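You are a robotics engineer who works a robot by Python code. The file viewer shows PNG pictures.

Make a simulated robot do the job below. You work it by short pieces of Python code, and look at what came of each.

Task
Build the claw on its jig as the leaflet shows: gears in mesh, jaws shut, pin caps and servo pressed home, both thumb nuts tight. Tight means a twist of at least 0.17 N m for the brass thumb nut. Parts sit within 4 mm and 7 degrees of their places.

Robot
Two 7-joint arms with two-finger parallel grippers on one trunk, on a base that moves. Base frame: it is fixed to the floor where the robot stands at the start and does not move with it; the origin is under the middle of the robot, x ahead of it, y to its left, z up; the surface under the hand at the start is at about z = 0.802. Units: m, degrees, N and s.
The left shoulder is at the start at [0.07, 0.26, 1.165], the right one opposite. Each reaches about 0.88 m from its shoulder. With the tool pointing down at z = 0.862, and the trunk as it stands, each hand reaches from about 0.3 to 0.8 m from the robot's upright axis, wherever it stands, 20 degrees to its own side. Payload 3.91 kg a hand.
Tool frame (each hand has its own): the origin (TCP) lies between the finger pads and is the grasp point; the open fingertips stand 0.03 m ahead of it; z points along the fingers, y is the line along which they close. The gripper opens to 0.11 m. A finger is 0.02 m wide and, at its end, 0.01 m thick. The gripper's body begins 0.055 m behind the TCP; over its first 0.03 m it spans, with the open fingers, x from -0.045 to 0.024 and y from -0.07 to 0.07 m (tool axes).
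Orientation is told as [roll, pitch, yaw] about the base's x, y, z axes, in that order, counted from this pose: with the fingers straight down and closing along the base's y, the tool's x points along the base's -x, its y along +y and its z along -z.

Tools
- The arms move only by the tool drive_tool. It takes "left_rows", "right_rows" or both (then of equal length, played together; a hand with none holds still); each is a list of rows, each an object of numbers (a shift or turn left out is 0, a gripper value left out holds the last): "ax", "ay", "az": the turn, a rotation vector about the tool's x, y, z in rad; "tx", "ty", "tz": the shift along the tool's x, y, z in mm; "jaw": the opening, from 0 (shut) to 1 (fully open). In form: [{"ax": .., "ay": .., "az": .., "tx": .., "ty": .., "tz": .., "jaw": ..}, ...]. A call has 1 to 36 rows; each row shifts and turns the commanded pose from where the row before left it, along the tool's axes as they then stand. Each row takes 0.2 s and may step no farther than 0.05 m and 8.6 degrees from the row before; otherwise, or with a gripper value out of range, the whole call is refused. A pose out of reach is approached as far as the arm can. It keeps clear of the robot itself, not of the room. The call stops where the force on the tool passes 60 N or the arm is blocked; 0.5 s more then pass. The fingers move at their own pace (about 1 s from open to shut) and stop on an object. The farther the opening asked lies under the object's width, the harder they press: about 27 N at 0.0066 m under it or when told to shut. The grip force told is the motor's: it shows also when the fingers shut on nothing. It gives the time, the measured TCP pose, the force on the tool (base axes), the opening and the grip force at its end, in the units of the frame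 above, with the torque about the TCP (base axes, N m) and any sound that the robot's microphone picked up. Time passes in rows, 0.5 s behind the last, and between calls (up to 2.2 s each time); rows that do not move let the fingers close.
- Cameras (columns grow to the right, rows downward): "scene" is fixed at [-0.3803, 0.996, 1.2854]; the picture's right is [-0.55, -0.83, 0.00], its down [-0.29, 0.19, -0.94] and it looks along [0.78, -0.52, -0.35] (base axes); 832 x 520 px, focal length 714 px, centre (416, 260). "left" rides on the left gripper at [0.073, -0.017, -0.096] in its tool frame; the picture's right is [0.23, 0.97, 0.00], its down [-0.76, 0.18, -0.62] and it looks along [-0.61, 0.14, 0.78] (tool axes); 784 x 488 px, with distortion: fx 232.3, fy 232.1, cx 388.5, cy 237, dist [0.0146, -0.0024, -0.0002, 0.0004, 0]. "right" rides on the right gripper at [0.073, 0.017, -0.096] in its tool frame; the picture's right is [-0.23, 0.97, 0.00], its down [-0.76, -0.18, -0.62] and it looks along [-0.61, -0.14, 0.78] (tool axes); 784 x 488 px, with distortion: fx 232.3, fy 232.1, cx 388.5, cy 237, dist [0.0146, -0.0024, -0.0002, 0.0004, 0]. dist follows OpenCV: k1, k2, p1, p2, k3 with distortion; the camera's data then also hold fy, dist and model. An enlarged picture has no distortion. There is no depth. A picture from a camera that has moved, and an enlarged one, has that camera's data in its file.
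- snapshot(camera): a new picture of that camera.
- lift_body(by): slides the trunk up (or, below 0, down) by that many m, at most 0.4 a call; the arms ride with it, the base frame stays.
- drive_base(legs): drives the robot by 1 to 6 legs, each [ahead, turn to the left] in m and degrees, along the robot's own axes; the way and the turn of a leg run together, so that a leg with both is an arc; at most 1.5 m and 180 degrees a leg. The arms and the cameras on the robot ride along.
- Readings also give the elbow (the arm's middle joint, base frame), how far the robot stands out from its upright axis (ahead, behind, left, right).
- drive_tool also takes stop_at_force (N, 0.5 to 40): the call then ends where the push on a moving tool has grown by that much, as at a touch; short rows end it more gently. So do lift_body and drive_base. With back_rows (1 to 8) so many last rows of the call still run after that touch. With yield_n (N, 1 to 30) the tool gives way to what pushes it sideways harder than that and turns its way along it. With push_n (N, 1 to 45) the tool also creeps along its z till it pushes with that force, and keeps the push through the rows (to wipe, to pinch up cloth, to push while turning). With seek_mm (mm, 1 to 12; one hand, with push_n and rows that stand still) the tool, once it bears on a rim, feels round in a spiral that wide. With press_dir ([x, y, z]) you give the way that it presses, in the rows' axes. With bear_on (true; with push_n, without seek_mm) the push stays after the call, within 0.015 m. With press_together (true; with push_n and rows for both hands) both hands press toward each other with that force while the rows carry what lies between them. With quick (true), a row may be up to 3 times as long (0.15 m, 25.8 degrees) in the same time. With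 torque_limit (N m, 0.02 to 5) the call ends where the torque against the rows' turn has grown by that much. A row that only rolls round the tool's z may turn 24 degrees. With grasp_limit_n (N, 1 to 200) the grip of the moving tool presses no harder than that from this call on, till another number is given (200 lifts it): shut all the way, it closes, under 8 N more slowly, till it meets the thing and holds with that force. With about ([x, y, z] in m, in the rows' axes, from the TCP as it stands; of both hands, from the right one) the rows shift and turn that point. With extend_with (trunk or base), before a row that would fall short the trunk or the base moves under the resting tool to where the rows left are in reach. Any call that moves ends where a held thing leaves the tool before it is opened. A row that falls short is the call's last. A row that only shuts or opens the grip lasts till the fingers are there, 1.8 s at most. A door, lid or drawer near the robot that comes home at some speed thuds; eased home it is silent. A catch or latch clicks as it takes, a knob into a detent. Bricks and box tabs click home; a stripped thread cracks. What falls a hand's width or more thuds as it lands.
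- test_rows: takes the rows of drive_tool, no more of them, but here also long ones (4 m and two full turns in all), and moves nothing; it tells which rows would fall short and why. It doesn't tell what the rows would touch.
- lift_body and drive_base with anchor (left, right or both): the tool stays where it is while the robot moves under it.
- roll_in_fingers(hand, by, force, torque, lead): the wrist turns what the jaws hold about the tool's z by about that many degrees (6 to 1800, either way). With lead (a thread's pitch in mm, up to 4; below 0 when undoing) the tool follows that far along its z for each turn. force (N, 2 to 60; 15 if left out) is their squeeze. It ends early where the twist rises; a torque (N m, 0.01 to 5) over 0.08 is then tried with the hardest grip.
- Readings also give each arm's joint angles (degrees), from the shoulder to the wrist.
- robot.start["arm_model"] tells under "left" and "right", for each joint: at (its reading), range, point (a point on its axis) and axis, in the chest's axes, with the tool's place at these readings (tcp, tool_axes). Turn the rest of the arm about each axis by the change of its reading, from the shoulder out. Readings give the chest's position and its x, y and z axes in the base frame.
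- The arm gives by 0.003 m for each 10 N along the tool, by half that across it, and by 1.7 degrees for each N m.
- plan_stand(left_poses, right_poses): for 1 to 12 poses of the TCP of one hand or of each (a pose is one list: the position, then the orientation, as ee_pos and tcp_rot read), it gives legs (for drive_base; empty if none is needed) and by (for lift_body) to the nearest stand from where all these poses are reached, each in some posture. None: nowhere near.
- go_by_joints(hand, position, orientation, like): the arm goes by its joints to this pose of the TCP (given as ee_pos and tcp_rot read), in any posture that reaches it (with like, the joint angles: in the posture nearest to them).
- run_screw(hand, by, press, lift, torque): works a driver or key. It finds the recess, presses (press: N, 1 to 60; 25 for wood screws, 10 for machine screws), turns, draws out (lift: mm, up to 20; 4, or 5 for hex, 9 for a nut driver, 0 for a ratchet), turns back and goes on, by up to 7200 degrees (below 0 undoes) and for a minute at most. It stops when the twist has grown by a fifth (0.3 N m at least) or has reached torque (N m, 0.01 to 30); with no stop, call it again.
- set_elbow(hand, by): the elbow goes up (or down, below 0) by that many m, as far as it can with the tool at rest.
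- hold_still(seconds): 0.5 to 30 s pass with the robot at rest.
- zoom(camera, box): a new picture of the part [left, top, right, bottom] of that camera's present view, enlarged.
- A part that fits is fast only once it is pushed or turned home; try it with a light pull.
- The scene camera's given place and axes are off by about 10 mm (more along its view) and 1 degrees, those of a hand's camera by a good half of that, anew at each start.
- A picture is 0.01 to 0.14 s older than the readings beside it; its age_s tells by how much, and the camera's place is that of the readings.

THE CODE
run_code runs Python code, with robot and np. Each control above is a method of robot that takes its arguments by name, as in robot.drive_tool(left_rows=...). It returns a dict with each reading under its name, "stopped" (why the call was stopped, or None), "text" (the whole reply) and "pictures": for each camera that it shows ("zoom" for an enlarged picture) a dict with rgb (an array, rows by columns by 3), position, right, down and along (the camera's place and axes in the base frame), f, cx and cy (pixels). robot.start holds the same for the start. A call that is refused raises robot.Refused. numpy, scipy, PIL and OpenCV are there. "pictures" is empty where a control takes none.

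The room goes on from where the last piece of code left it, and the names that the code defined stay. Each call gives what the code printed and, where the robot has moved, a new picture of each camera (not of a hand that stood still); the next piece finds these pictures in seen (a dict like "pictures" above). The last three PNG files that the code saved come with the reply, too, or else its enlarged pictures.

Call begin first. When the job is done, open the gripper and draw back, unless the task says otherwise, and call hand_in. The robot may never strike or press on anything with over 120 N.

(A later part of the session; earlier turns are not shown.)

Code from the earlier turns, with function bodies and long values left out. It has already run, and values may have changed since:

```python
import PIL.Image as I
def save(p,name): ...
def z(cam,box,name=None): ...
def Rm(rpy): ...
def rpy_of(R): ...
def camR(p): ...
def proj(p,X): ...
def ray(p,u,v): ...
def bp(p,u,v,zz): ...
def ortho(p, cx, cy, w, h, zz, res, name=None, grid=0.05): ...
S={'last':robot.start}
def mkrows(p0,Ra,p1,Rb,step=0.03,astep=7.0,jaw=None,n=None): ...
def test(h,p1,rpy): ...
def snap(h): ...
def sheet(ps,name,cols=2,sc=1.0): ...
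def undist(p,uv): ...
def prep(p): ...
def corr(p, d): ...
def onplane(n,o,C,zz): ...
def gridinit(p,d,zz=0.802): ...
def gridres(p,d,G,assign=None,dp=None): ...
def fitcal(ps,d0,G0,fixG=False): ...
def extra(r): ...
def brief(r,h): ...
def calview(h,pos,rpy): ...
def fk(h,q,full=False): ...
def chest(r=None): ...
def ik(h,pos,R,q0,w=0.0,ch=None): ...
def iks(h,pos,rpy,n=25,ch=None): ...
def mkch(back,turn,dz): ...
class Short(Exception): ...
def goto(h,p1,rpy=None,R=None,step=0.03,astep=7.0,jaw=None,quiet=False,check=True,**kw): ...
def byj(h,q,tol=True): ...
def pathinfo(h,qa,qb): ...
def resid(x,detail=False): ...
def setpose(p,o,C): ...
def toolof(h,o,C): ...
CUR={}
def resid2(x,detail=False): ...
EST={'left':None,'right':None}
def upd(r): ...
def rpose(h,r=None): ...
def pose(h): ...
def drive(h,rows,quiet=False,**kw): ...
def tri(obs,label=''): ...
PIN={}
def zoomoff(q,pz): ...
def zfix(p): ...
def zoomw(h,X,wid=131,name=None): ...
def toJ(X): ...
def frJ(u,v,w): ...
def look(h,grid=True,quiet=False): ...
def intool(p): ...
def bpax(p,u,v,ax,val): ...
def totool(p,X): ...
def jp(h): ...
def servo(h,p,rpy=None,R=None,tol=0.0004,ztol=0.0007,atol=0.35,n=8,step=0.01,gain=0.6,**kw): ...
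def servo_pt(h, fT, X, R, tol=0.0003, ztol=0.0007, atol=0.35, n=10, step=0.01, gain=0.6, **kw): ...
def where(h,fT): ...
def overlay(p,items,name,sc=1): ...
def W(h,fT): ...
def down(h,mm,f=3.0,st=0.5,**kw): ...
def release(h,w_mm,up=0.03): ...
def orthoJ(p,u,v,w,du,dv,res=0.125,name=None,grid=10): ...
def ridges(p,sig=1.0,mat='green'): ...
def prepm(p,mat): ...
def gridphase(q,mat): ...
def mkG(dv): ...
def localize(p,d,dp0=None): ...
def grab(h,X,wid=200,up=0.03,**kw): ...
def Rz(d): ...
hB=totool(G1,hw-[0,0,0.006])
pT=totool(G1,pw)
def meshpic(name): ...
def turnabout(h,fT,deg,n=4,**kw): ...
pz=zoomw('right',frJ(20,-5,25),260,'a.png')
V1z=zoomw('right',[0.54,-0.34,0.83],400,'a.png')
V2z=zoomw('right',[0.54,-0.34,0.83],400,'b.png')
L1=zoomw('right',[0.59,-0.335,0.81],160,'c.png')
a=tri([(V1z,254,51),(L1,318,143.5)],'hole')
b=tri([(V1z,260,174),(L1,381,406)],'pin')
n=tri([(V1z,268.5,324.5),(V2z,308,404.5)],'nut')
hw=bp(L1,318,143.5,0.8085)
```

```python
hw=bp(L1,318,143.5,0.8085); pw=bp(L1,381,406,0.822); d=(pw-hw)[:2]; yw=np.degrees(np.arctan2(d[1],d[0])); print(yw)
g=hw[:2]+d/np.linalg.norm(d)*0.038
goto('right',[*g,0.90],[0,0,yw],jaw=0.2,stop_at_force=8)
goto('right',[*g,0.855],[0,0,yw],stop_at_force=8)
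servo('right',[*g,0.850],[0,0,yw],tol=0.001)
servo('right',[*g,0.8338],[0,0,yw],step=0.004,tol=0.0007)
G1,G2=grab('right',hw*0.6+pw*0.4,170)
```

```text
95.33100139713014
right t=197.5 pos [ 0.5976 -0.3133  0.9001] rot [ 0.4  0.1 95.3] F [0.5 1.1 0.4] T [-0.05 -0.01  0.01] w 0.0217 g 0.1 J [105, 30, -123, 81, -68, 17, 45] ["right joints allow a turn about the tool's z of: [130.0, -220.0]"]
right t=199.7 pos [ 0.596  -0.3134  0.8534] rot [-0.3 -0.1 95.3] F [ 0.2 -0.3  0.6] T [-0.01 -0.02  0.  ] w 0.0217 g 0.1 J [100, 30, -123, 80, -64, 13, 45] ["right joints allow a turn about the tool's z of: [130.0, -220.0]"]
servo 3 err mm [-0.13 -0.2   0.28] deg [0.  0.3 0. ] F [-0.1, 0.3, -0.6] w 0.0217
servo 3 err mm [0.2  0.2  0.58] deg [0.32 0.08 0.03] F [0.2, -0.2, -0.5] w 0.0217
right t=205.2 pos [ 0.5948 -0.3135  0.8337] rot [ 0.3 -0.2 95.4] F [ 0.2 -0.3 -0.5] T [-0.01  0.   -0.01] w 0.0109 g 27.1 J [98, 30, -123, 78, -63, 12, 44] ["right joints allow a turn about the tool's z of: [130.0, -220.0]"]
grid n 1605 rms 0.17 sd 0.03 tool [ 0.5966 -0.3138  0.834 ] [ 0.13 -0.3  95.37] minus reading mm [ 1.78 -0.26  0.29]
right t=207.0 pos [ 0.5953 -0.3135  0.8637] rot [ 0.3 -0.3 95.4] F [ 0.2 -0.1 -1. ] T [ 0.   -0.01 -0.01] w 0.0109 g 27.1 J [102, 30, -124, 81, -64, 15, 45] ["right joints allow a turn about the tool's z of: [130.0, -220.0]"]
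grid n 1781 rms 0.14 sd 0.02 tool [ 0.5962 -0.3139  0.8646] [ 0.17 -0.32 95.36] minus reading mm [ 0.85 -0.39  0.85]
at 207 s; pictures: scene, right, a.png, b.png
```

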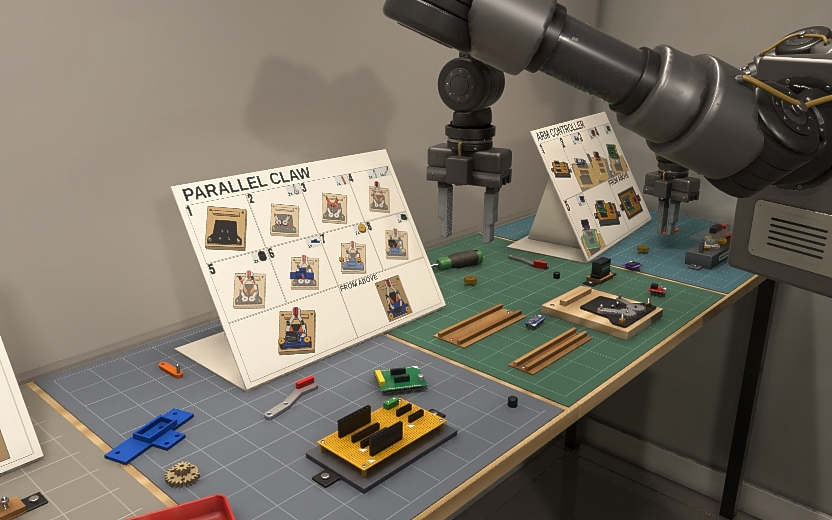

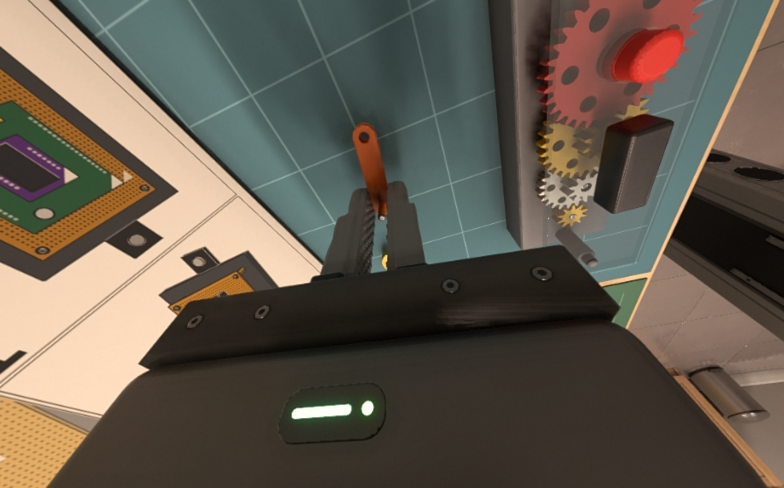

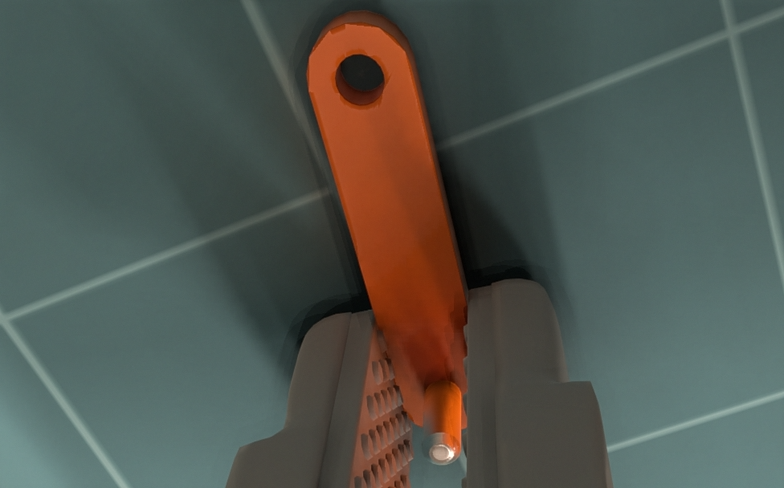

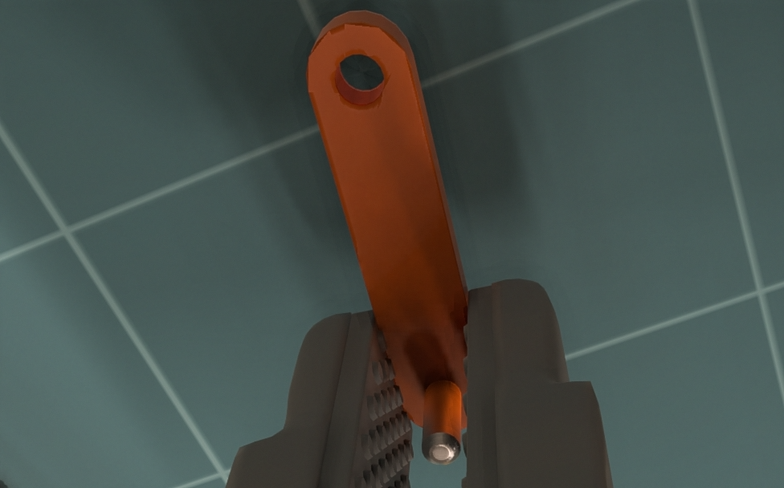

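```python
hw=bp(G1,360,79.5,0.8085); pw=bp(G1,440.5,452,0.822); d=pw-hw; a0=np.degrees(np.arctan2(d[1],d[0])); print(np.linalg.norm(d[:2]),a0)
hTt=totool(G1,hw); hB=totool(G1,hw-[0,0,0.006]); pT=totool(G1,pw); print(hTt*1e3)
RR_=Rz(14.27-24.4-a0)@G1['tool'][1]; print(rpy_of(RR_))
goto('right',[0.59,-0.31,0.95],[0,0,-265])
goto('right',[0.50,-0.17,0.96],[0,0,-170]); goto('right',[0.44,0.0,0.94],[0,0,-70])
goto('right',frJ(65,-25,85),R=RR_); look('right')
servo_pt('right',hB,frJ(30,-9.05,40),RR_,tol=0.0008)
servo_pt('right',hB,frJ(30,-9.05,29.5),RR_,step=0.003)
def pinpic(h,P,name,wid=170):
    pz=zoomw(h,P,wid); overlay(pz,[(W(h,hTt),2.7,(255,0,0)),(P,1.5,(0,255,0))],name); return pz
pinpic('right',PIN['lR'],'a.png',200);
```

```text
0.042132699513267834 94.74569832719395
[39.0211  0.4834 25.2868]
[ 0.1329 -0.2994 -9.508 ]
right t=208.0 pos [ 0.5892 -0.3101  0.9506] rot [-0.1  0.2 95.3] F [ 0.  -0.8  0.8] T [-0.01  0.02 -0.02] w 0.0109 g 27.0 J [111, 31, -121, 85, -72, 19, 46] ["right joints allow a turn about the tool's z of: [130.0, -230.0]"]
right t=211.4 pos [ 0.4978 -0.1686  0.9582] rot [  -0.1   -0.1 -170.3] F [ 0.7  0.  -0.3] T [-0.01  0.02 -0.04] w 0.0109 g 26.9 J [117, 21, -121, 110, -62, 17, -14] ["right joints allow a turn about the tool's z of: [190.0, -160.0]"]
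right t=214.8 pos [ 0.4418 -0.0013  0.9411] rot [  0.3   0.  -69.9] F [ 0.4  0.6 -0.2] T [0.   0.01 0.  ] w 0.0109 g 27.0 J [118, -4, -120, 107, -52, 18, -91] ["right joints allow a turn about the tool's z of: [270.0, -90.0]"]
right t=217.2 pos [0.4134 0.082  0.8862] rot [-0.3  0.  -9.5] F [-0.8 -0.6  0. ] T [0.01 0.02 0.02] w 0.0109 g 26.9 J [112, -18, -120, 97, -51, 16, -146] ["right joints allow a turn about the tool's z of: [330.0, -30.0]"]
grid n 3361 rms 0.13 sd 0.01 tool [0.4129 0.082  0.8869] [-0.3  -0.05 -9.59] minus reading mm [-0.54 -0.    0.74]
servo_pt 2 err mm(J) [ 0.72 -0.01  0.3 ] deg [-0.02  0.03 -0.17] F [1.0, -0.3, 1.1]
servo_pt 2 err mm(J) [ 0.06  0.08 -0.53] deg [-0.01  0.   -0.16] F [0.2, 0.2, -0.1]
at 220 s; pictures: scene, right, a.png
```

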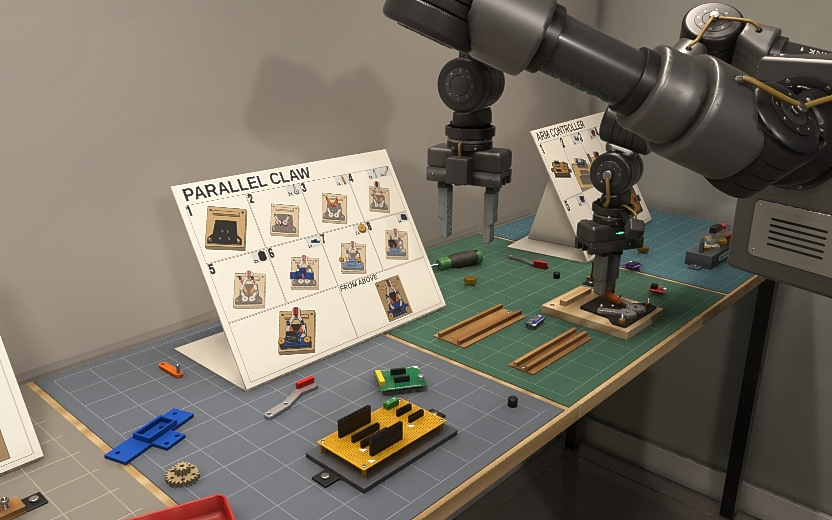

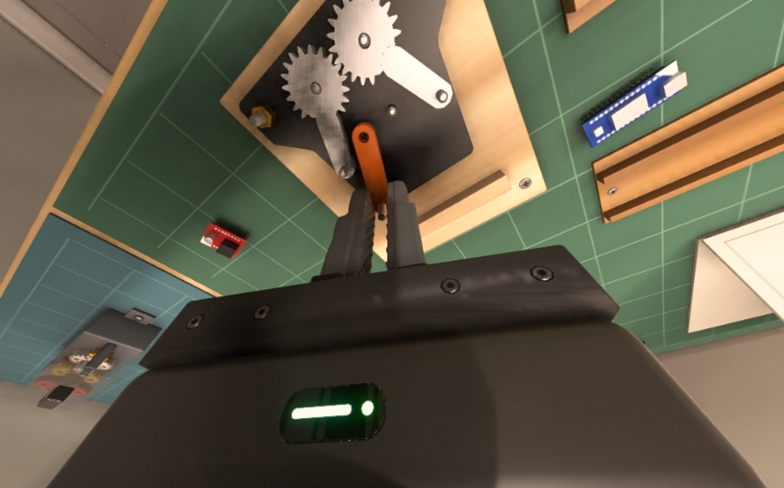

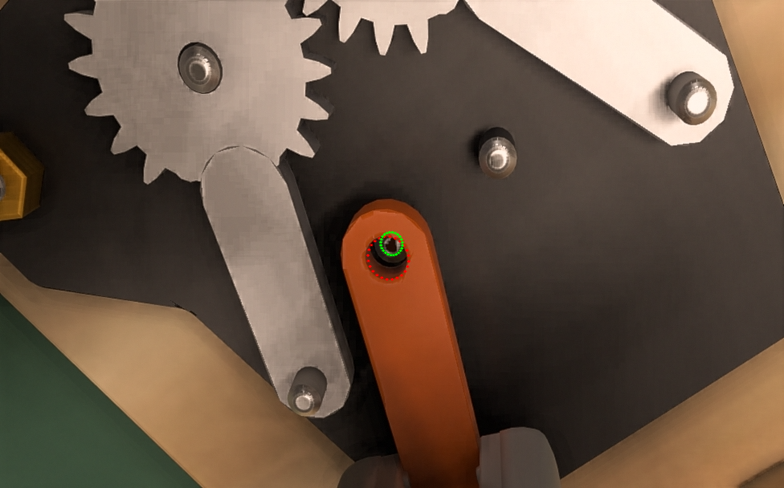

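```python
down('right',3.5); print(where('right',hB))
down('right',8); print(where('right',hB),where('right',pT))
pinpic('right',PIN['lR'],'a.png',200); z('scene',[560,265,700,352],'c.png');
```

```text
right t=221.8 pos [0.4133 0.0813 0.8596] rot [ 0.  -0.3 -9.7] F [-0.3  0.   0.5] T [0.02 0.01 0.  ] w 0.0109 g 26.9 J [107, -18, -120, 96, -53, 12, -147] ["right joints allow a turn about the tool's z of: [330.0, -30.0]"]
[29.95 -8.8  26.09]
right t=225.1 pos [0.4121 0.0823 0.8529] rot [ 0.1 -0.3 -9.7] F [1.1 1.3 2.3] T [0.   0.02 0.01] w 0.0109 g 26.9 J [106, -18, -121, 95, -53, 12, -148] ["right joints allow a turn about the tool's z of: [330.0, -30.0]", "stopped in row 14 (right hand): the force on the tool changed by as much as was asked; the commanded pose now lies on the row's line, as far along as the tool got"]
[29.94 -8.9  20.07] [ 68.26 -26.46  39.54]
at 225 s; pictures: scene, right, a.png, c.png
```

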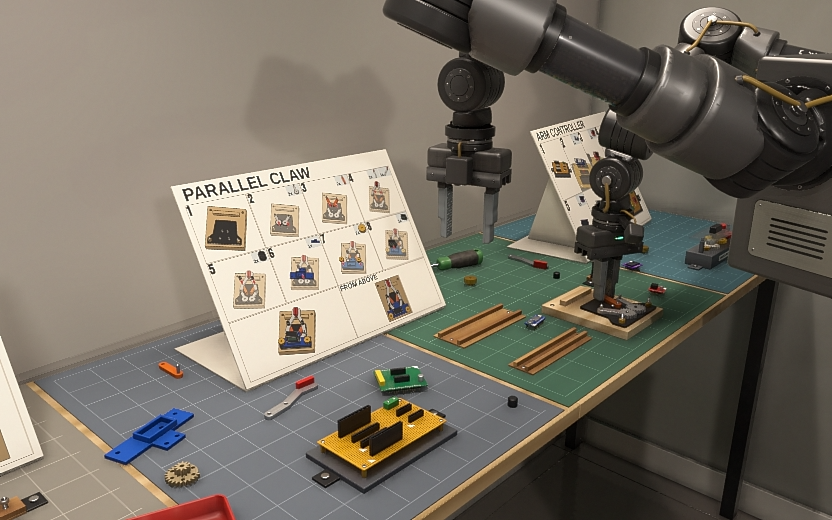

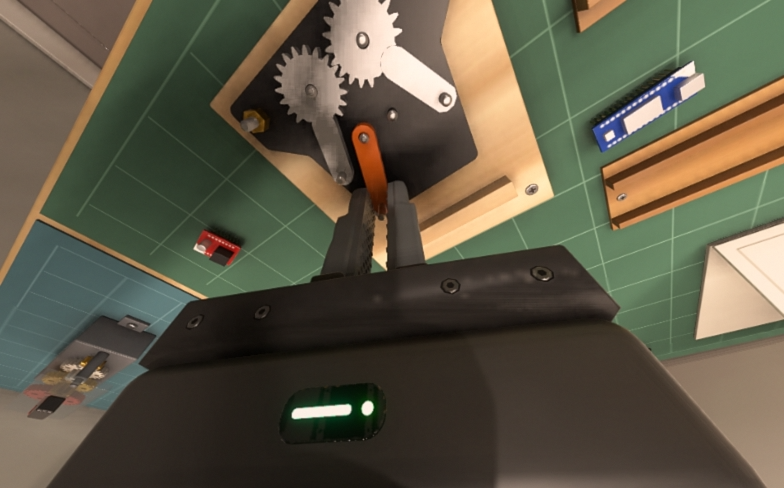

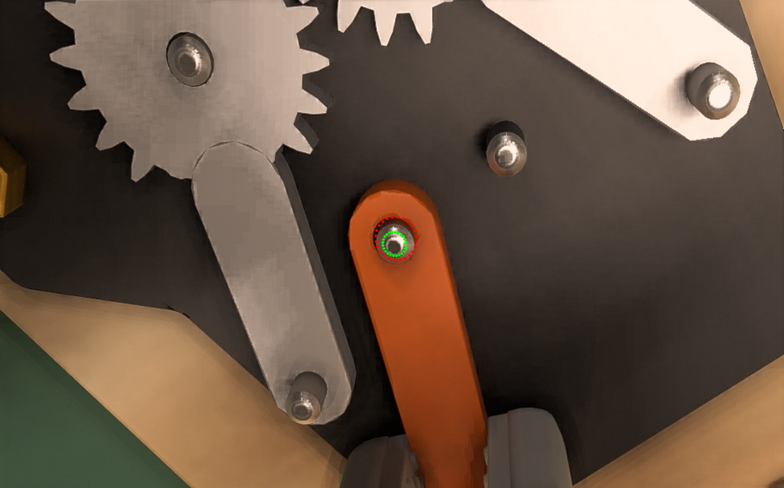

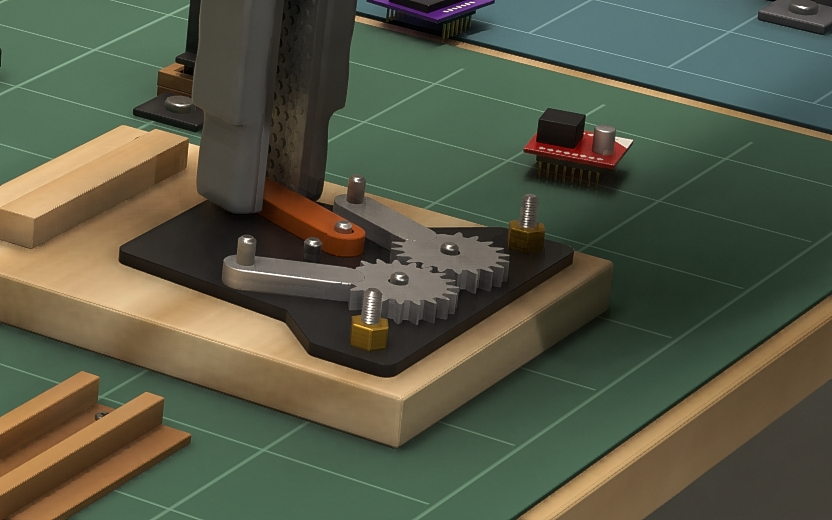

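```python
release('right',18,0.035)
goto('right',[0.44,-0.02,0.97],[0,0,-60]); goto('right',[0.42,-0.20,1.02],[0,0,-130])
goto('left',[0.36,0.55,1.04],[0,0,90]); goto('left',[0.36,0.70,1.04],[0,10,50]); q=look('left'); SV1=q
ortho(q,0.45,0.75,0.6,0.55,0.8025,0.0006,'a.png',0.05); zoomw('left',[0.5,0.82,0.81],260,'b.png')
z('scene',[440,250,832,495],'c.png');
```

```text
right t=227.9 pos [0.4122 0.0816 0.8884] rot [ 0.2 -0.4 -9.7] F [ 0.8 -0.5 -0.1] T [ 0.   -0.01  0.  ] w 0.018 g 0.0 J [110, -16, -118, 97, -54, 15, -147] ["right joints allow a turn about the tool's z of: [320.0, -30.0]"]
right t=229.9 pos [ 0.4387 -0.0208  0.9718] rot [  0.   0. -60.] F [-0.6  0.5 -0.4] T [ 0.   -0.02  0.02] w 0.018 g 0.1 J [116, 2, -110, 109, -64, 18, -103] ["right joints allow a turn about the tool's z of: [280.0, -70.0]"]
right t=233.4 pos [ 0.422  -0.2015  1.0189] rot [   0.    -0.3 -130. ] F [-0.7 -0.9 -0.6] T [0.01 0.02 0.  ] w 0.018 g 0.1 J [123, 31, -110, 128, -71, 21, -44] ["right joints allow a turn about the tool's z of: [210.0, -120.0]"]
left t=234.7 pos [0.3791 0.4889 1.0319] rot [  0.1   0.2 102. ] F [ 0.9 -0.3  0.2] T [0.03 0.   0.02] w 0.0547 g 0.0 J [154, 67, -146, 121, -84, 21, -124] ['left hand out of reach, approached as far as the arm can: row 4 (row 4: joint 3, 5 at its end (1 is at the shoulder); short by 0.013 m and 2.0 degrees)', "left joints allow a turn about the tool's z of: [40.0, -290.0]"]
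Traceback (most recent call last):
  File "code60", line 4, in <module>
    goto('left',[0.36,0.55,1.04],[0,0,90]); goto('left',[0.36,0.70,1.04],[0,10,50]); q=look('left'); SV1=q
    ~~~~^^^^^^^^^^^^^^^^^^^^^^^^^^^^^^^^^^
  File "code17", line 13, in goto
    if bad and check: raise Short(str(extra(r)))
                      ^^^^^^^^^^^^^^^^^^^^^^^^^^
Short: ['left hand out of reach, approached as far as the arm can: row 4 (row 4: joint 3, 5 at its end (1 is at the shoulder); short by 0.013 m and 2.0 degrees)', "left joints allow a turn about the tool's z of: [40.0, -290.0]"]
at 235 s; pictures: scene, right, left
```

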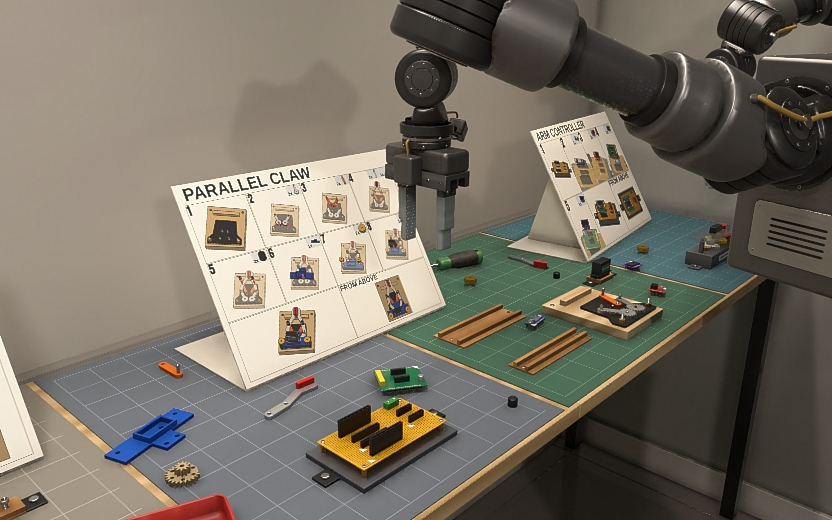

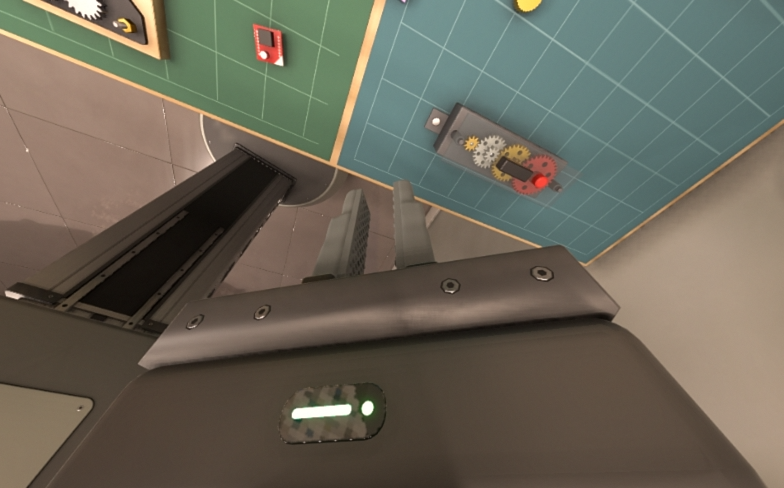

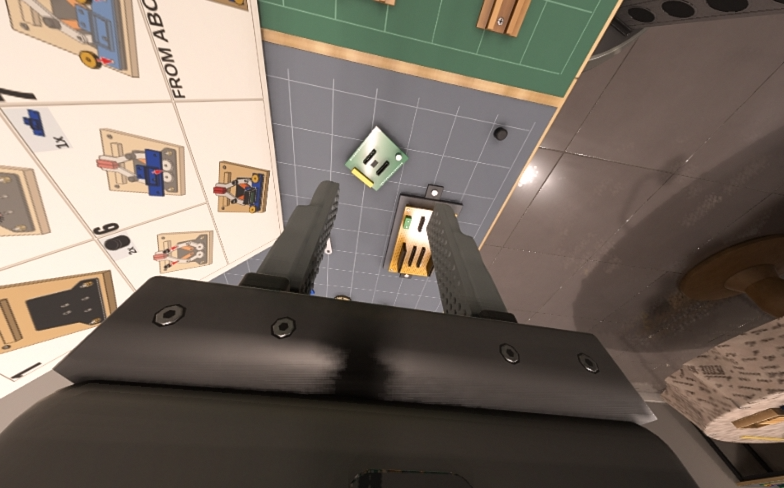

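```python
q=look('left'); print(bp(q,740,275,0.02),bp(q,683,280,0.02),bp(q,665,385,0.7),bp(q,665,385,0.4))
goto('left',[0.39,0.42,1.05],[0,0,160]); goto('left',[0.34,0.42,1.05],[0,-25,160]); q=look('left'); FL1=q
ortho(q,-0.3,0.6,3.0,2.4,0.0,0.003,'a.png',0.5)
```

```text
grid n 1364 rms 0.12 sd 0.09 tool [0.378  0.488  1.0316] [  0.18   0.03 102.15] minus reading mm [-1.15 -0.92 -0.32]
[-2.2726  0.5154  0.02  ] [-1.9825  0.7045  0.02  ] [-1.2234  0.9788  0.7   ] [-2.3819  1.3745  0.4   ]
left t=237.0 pos [0.3866 0.4197 1.0483] rot [ -0.3   0.6 160.1] F [-0.4 -0.1  1. ] T [-0.01 -0.01  0.03] w 0.0547 g 0.1 J [149, 59, -138, 127, -78, 24, -51] ["left joints allow a turn about the tool's z of: [120.0, -220.0]"]
left t=238.3 pos [0.3428 0.4206 1.0516] rot [  0.4 -25.4 160. ] F [-0.6  0.1  0.6] T [ 0.04 -0.01 -0.01] w 0.0547 g 0.1 J [145, 44, -146, 123, -82, 41, -55] ["left joints allow a turn about the tool's z of: [110.0, -220.0]"]
grid n 2202 rms 0.10 sd 0.05 tool [0.3425 0.4193 1.0517] [  0.37 -25.39 159.99] minus reading mm [-0.31 -1.31  0.09]
at 238 s; pictures: scene, left, a.png
```

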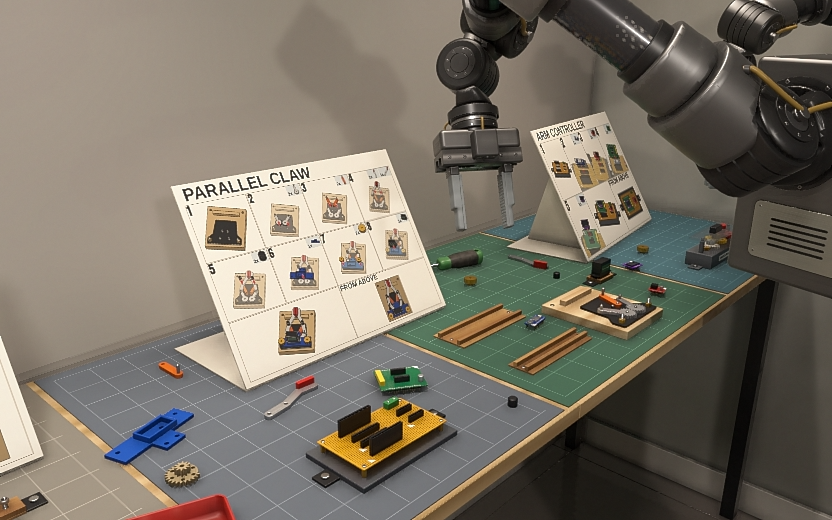

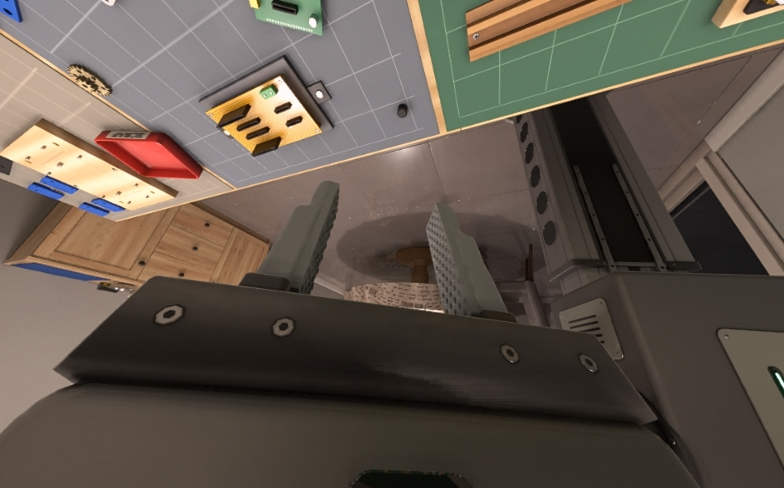

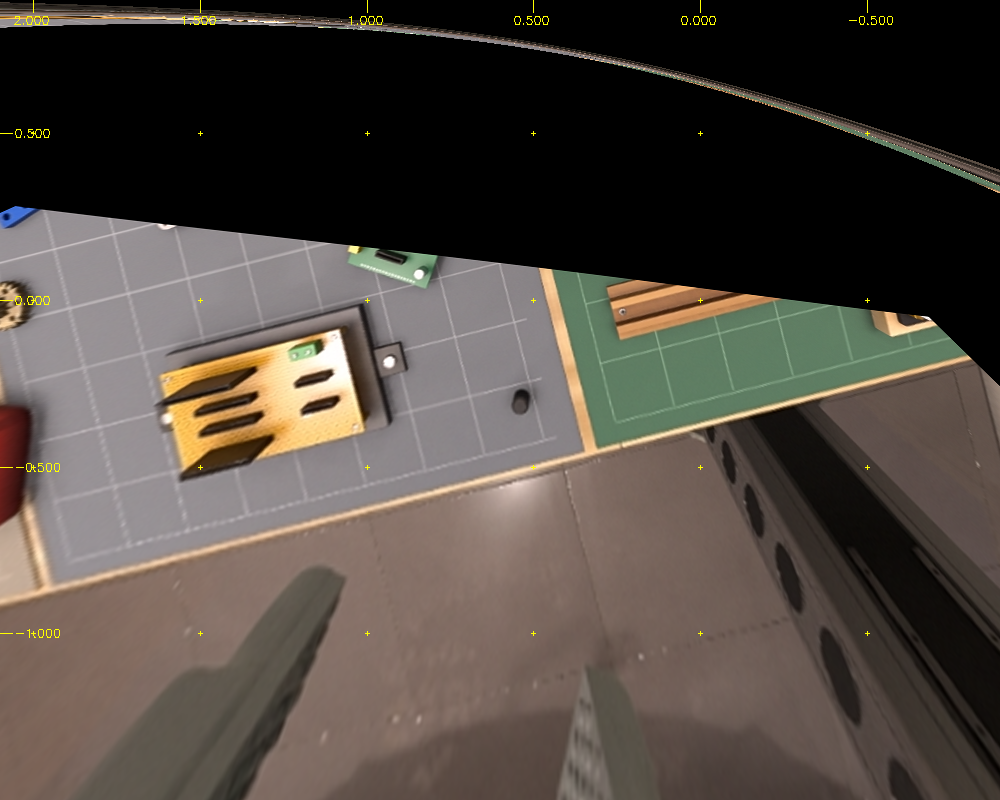

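```python
goto('left',[0.42,0.27,1.12],[0,0,150]); goto('right',[0.42,-0.22,1.12],[0,0,-150])
def base(legs,**kw):
    EST['left']=EST['right']=None
    r=upd(robot.drive_base(legs=legs,**kw)); print(r['robot x, y, heading'],r['stands out'],extra(r)); return r
base([[0,104.2]])
```

```text
left t=240.2 pos [0.4199 0.2699 1.1193] rot [ -0.2  -0.3 149.7] F [-0.6  0.8 -0.4] T [0.   0.01 0.01] w 0.0547 g 0.0 J [147, 35, -127, 124, -66, 37, -39] ["left joints allow a turn about the tool's z of: [130.0, -210.0]"]
right t=242.2 pos [ 0.4214 -0.2188  1.119 ] rot [  -0.1    0.2 -150. ] F [ 0.8  0.3 -0.5] T [ 0.   -0.01 -0.01] w 0.018 g 0.0 J [140, 32, -114, 123, -70, 37, -31] ["right joints allow a turn about the tool's z of: [200.0, -140.0]"]
[0.0024, -0.0001, 102.3] [0.518, 0.284, 0.538, 0.51] []
at 247 s; pictures: scene, right, left
```

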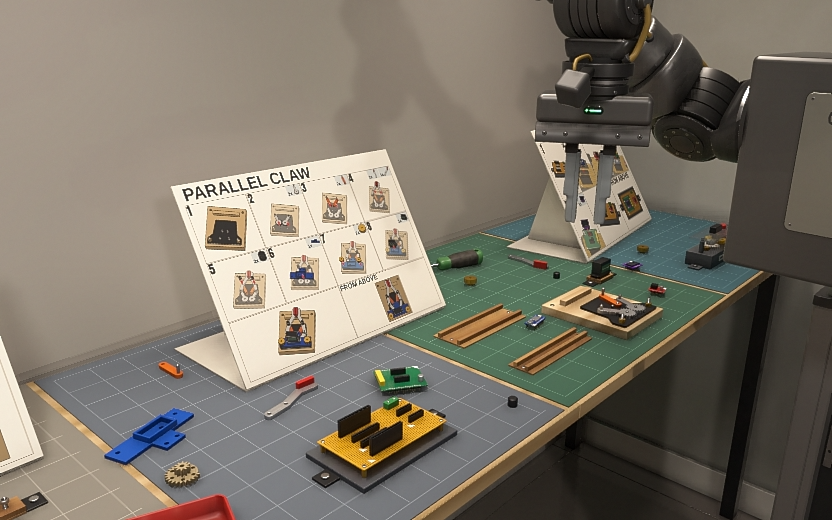

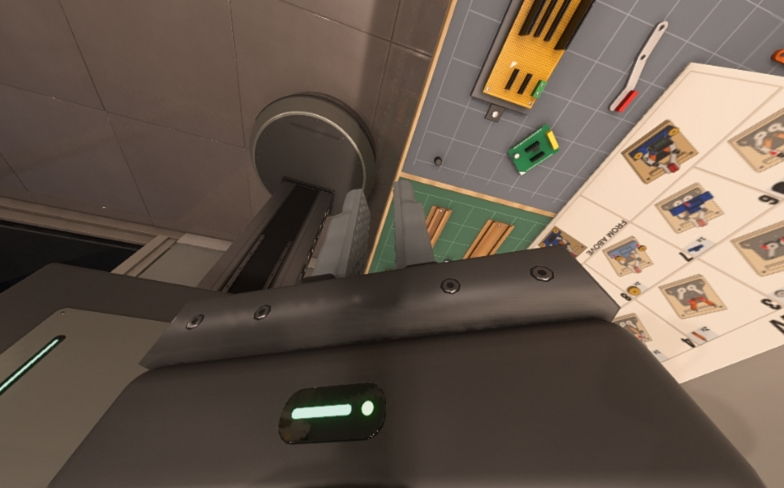

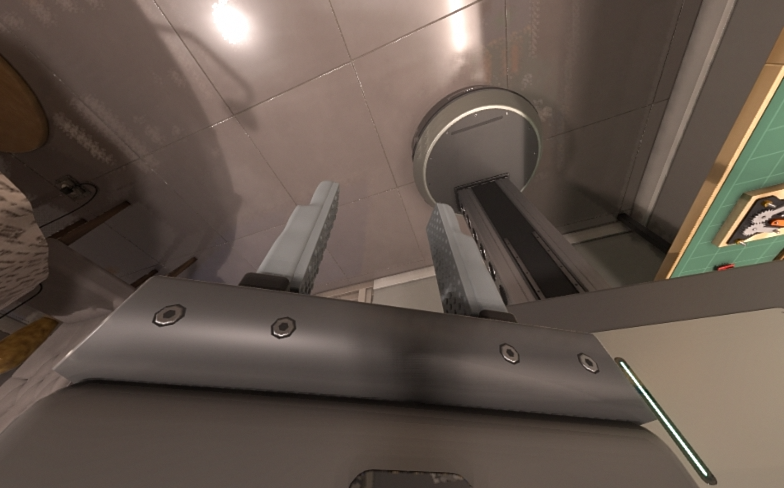

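```python
base([[0.38,0]]); base([[0,-108]])
q=look('left'); look('right'); print(rpose('left'),S['last']['left_joint angles'])
```

```text
[-0.0806, 0.3726, 102.5] [0.519, 0.284, 0.539, 0.51] []
[-0.0809, 0.3716, -5.4] [0.518, 0.284, 0.538, 0.511] []
grid n 2294 rms 0.10 sd 0.06 tool [0.3613 0.5994 1.119 ] [ -0.2   -0.29 144.42] minus reading mm [ 0.07 -2.05  0.01]
grid n 2182 rms 0.12 sd 0.1 tool [0.319  0.1127 1.1197] [  -0.13    0.18 -155.31] minus reading mm [ 0.67 -0.81  1.04]
(array([0.3612, 0.6014, 1.119 ]), array([[ 0.8141, -0.5807, -0.0008],
       [-0.5807, -0.8141,  0.0049],
       [-0.0035, -0.0035, -1.    ]])) [147.2, 35.4, -126.8, 123.9, -66.1, 37.4, -38.9]
at 255 s; pictures: scene, right, left
```

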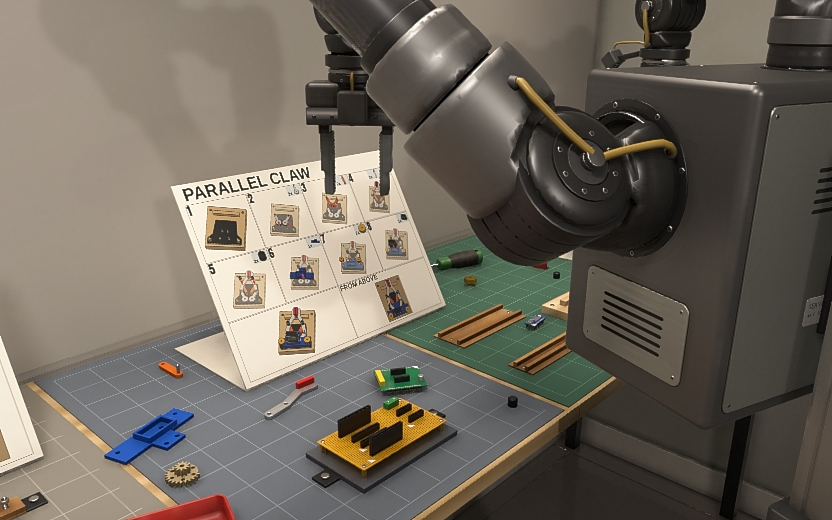

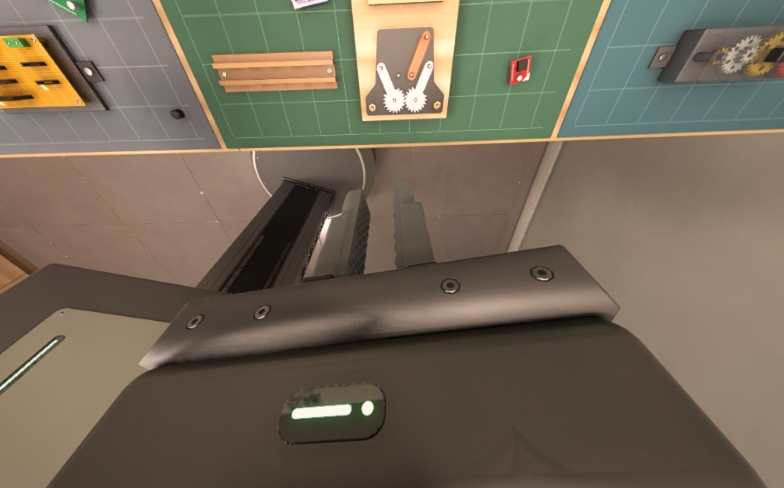

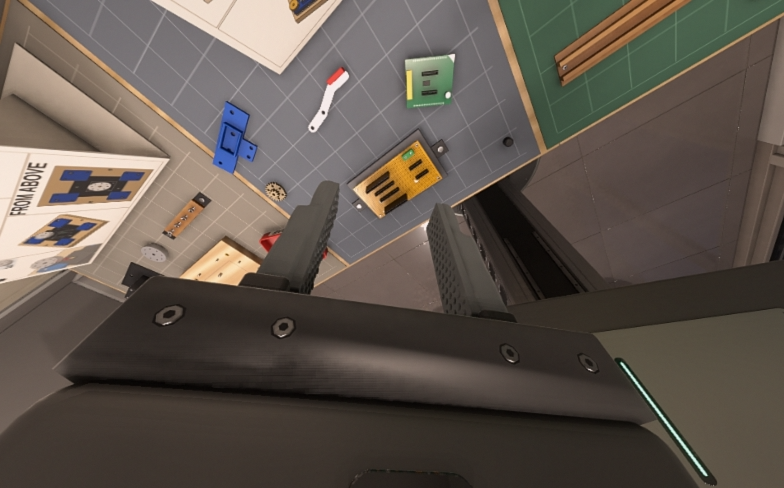

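```python
goto('left',[0.38,0.52,1.06],[0,0,70]); goto('left',[0.44,0.47,1.04],[0,0,30]); goto('left',[0.47,0.46,1.03],[0,-15,28]); q=look('left'); LF=q
```

```text
left t=257.5 pos [0.3798 0.5223 1.0585] rot [ 0.1  0.  69.9] F [-0.1  0.7  0.1] T [0.02 0.   0.  ] w 0.0547 g 0.1 J [135, 26, -122, 122, -60, 29, -103] ["left joints allow a turn about the tool's z of: [70.0, -270.0]"]
left t=259.1 pos [0.4429 0.4695 1.0423] rot [ 0.1  0.1 30.1] F [ 0.2  0.1 -0.1] T [0.01 0.   0.  ] w 0.0547 g 0.0 J [130, 15, -127, 105, -56, 32, -148] ["left joints allow a turn about the tool's z of: [30.0, -320.0]"]
left t=260.2 pos [0.4665 0.46   1.0273] rot [ -0.3 -15.2  27.8] F [-0.5  0.4 -0.2] T [-0.01 -0.06  0.02] w 0.0547 g 0.1 J [130, 8, -129, 107, -58, 17, -145] ["left joints allow a turn about the tool's z of: [30.0, -320.0]"]
grid n 2438 rms 0.11 sd 0.03 tool [0.4669 0.4597 1.029 ] [ -0.33 -15.26  27.81] minus reading mm [ 0.41 -0.29  1.72]
at 260 s; pictures: scene, left
```

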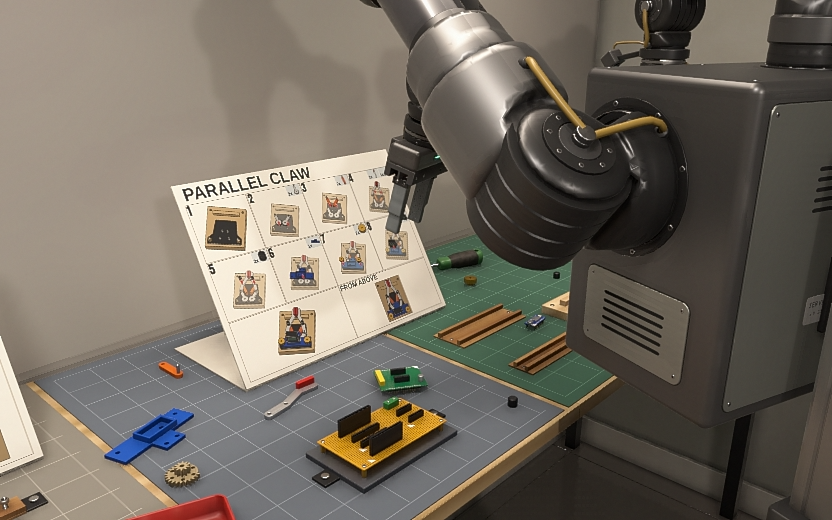

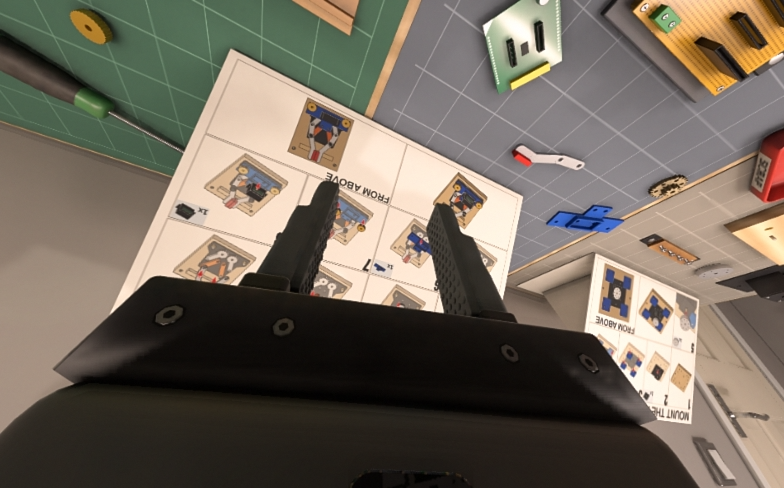

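```python
def zbox(h,u,v,wid=131):
    q=CUR[h]; hw=wid/2; hh=hw*488/784
    p=z(h,[round(u-hw),round(v-hh),round(u+hw),round(v+hh)]); p=zfix(setpose(p,q['position'],camR(q))); p['tool']=q['tool']; p['h']=h; return p
a=zbox('left',238,188,140); b=zbox('left',322,133,140); c=zbox('left',462,200,131)
for p,n in ((a,'a.png'),(b,'b.png'),(c,'c.png')): I.fromarray(p['rgb'].astype(np.uint8)[::-1,::-1]).save(n)
TR=Rz(14.2)
def toT(X): return np.round(np.asarray(X)@TR,4)
def frT(u,v,zz): return TR@np.array([u,v,zz])
print(toT(bp(LF,231,48,0.804)),toT(bp(LF,523,197,0.804)),toT(bp(LF,594,253,0.804)))
```

```text
[0.628  0.1651 0.804 ] [0.6309 0.5921 0.804 ] [0.6723 0.8447 0.804 ]
at 260 s; pictures: a.png, b.png, c.png
```

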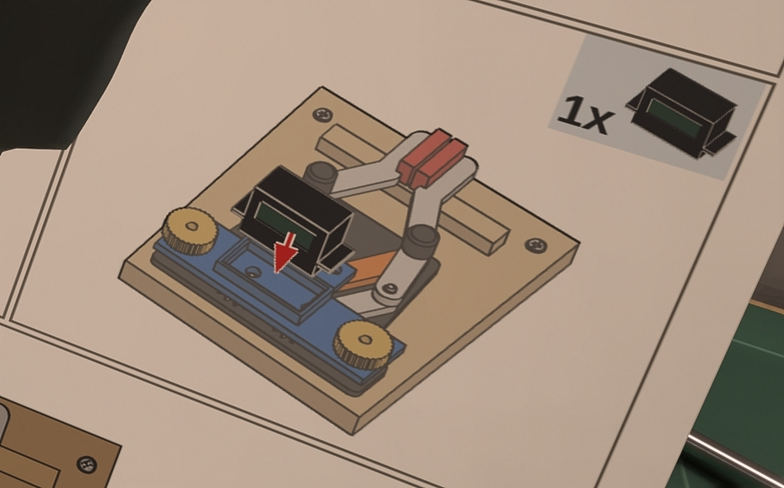

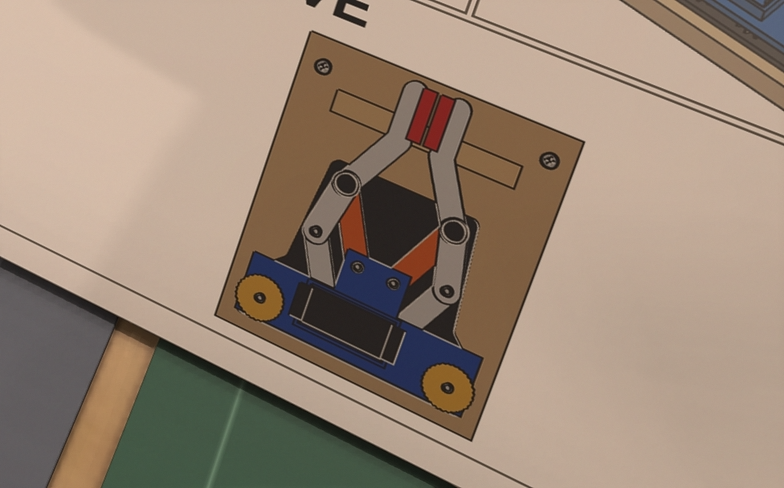

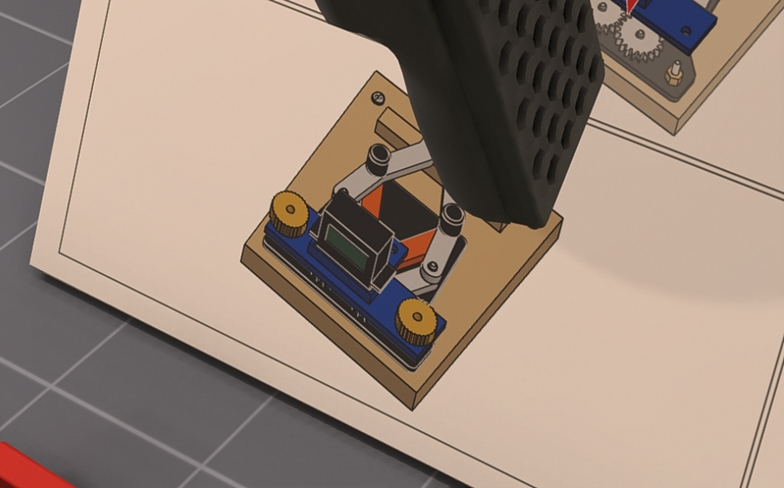

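```python
goto('left',frT(0.50,0.50,1.03),[0,0,40]); goto('left',frT(0.57,0.71,0.99),[0,0,40]); q=look('left'); W1=q
W1a=zoomw('left',frT(0.75,0.63,0.81),200,'a.png'); W1b=zoomw('left',frT(0.62,0.73,0.81),200,'b.png');W1c=zoomw('left',frT(0.565,0.56,0.81),200,'c.png')
```

```text
left t=262.3 pos [0.3635 0.6052 1.0314] rot [ 0.2  0.  40.1] F [ 1.  -0.5 -0.6] T [ 0.01  0.01 -0.01] w 0.0547 g 0.1 J [135, 38, -126, 129, -65, 23, -140] ["left joints allow a turn about the tool's z of: [30.0, -310.0]"]
left t=264.2 pos [0.3723 0.7793 0.9975] rot [ 0.1  0.2 40.4] F [ 0.5  0.4 -0.4] T [ 0.02 -0.05  0.  ] w 0.0547 g 0.2 J [144, 59, -146, 120, -72, 18, -173] ['left hand out of reach, approached as far as the arm can: row 7 (row 7: joint 3, 7 at its end (1 is at the shoulder); short by 0.024 m and 0.0 degrees)', "left joints allow a turn about the tool's z of: [0.0, -340.0]"]
Traceback (most recent call last):
  File "code66", line 2, in <module>
    goto('left',frT(0.50,0.50,1.03),[0,0,40]); goto('left',frT(0.57,0.71,0.99),[0,0,40]); q=look('left'); W1=q
                                               ~~~~^^^^^^^^^^^^^^^^^^^^^^^^^^^^^^^^^^^^^
  File "code17", line 13, in goto
    if bad and check: raise Short(str(extra(r)))
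                      ^^^^^^^^^^^^^^^^^^^^^^^^^^
Short: ['left hand out of reach, approached as far as the arm can: row 7 (row 7: joint 3, 7 at its end (1 is at the shoulder); short by 0.024 m and 0.0 degrees)', "left joints allow a turn about the tool's z of: [0.0, -340.0]"]
at 264 s; pictures: scene, left
```

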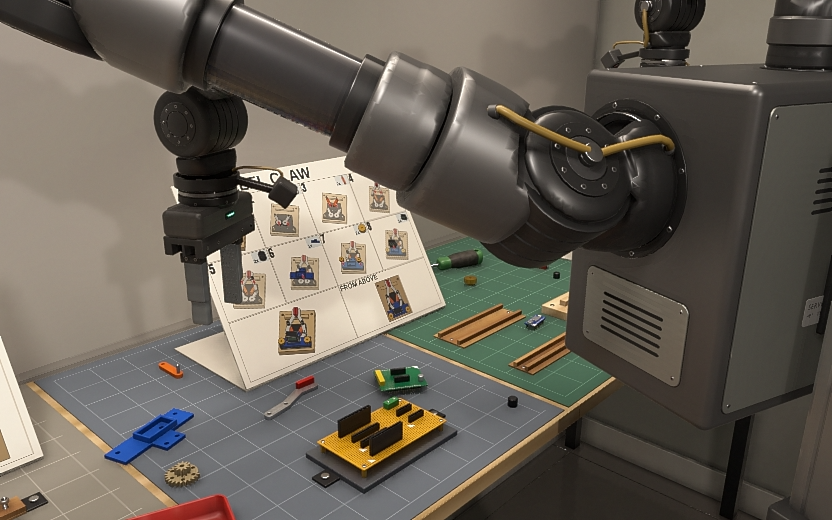

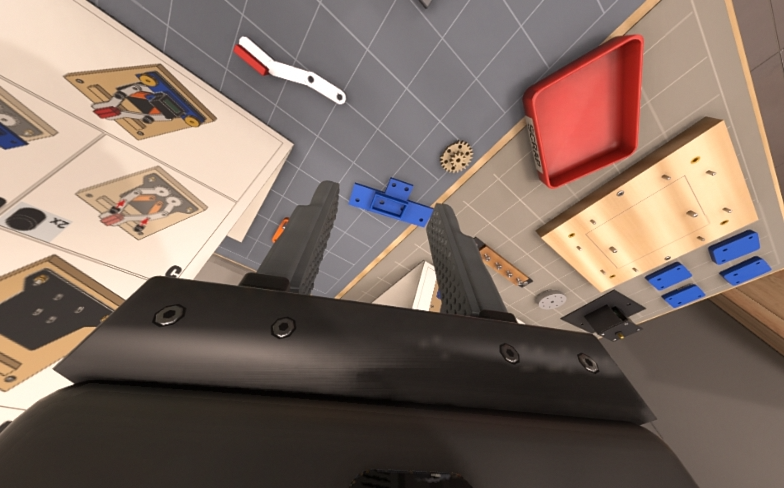

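```python
q=look('left'); W1=q
W1b=zoomw('left',frT(0.62,0.73,0.81),131,'b.png');W1c=zoomw('left',frT(0.565,0.56,0.81),200,'c.png')
goto('left',None,[0,0,75]); goto('left',frT(0.64,0.69,0.96),[0,5,75],check=False); q=look('left'); W2=q
W2a=zoomw('left',frT(0.75,0.63,0.81),200,'a.png')
```

```text
grid n 1316 rms 0.13 sd 0.09 tool [0.3711 0.7795 0.9987] [ 0.06  0.02 40.35] minus reading mm [-1.17  0.2   1.17]
left t=265.7 pos [0.3722 0.7781 1.    ] rot [ 0.1  0.  75.1] F [ 0.1  0.  -0.4] T [ 0.07 -0.04 -0.01] w 0.0547 g 0.1 J [141, 60, -140, 120, -75, 18, -138] ["left joints allow a turn about the tool's z of: [30.0, -310.0]"]
left t=267.2 pos [0.4536 0.8244 0.9583] rot [ 0.   4.8 75. ] F [ 0.4 -0.9 -0.1] T [-0.01 -0.04  0.01] w 0.0547 g 0.1 J [125, 58, -136, 93, -72, 22, -159] ["left joints allow a turn about the tool's z of: [10.0, -330.0]"]
grid n 1889 rms 0.11 sd 0.06 tool [0.4525 0.8236 0.959 ] [ 0.06  4.72 75.03] minus reading mm [-1.06 -0.82  0.73]
at 267 s; pictures: scene, left, b.png, c.png, a.png
```

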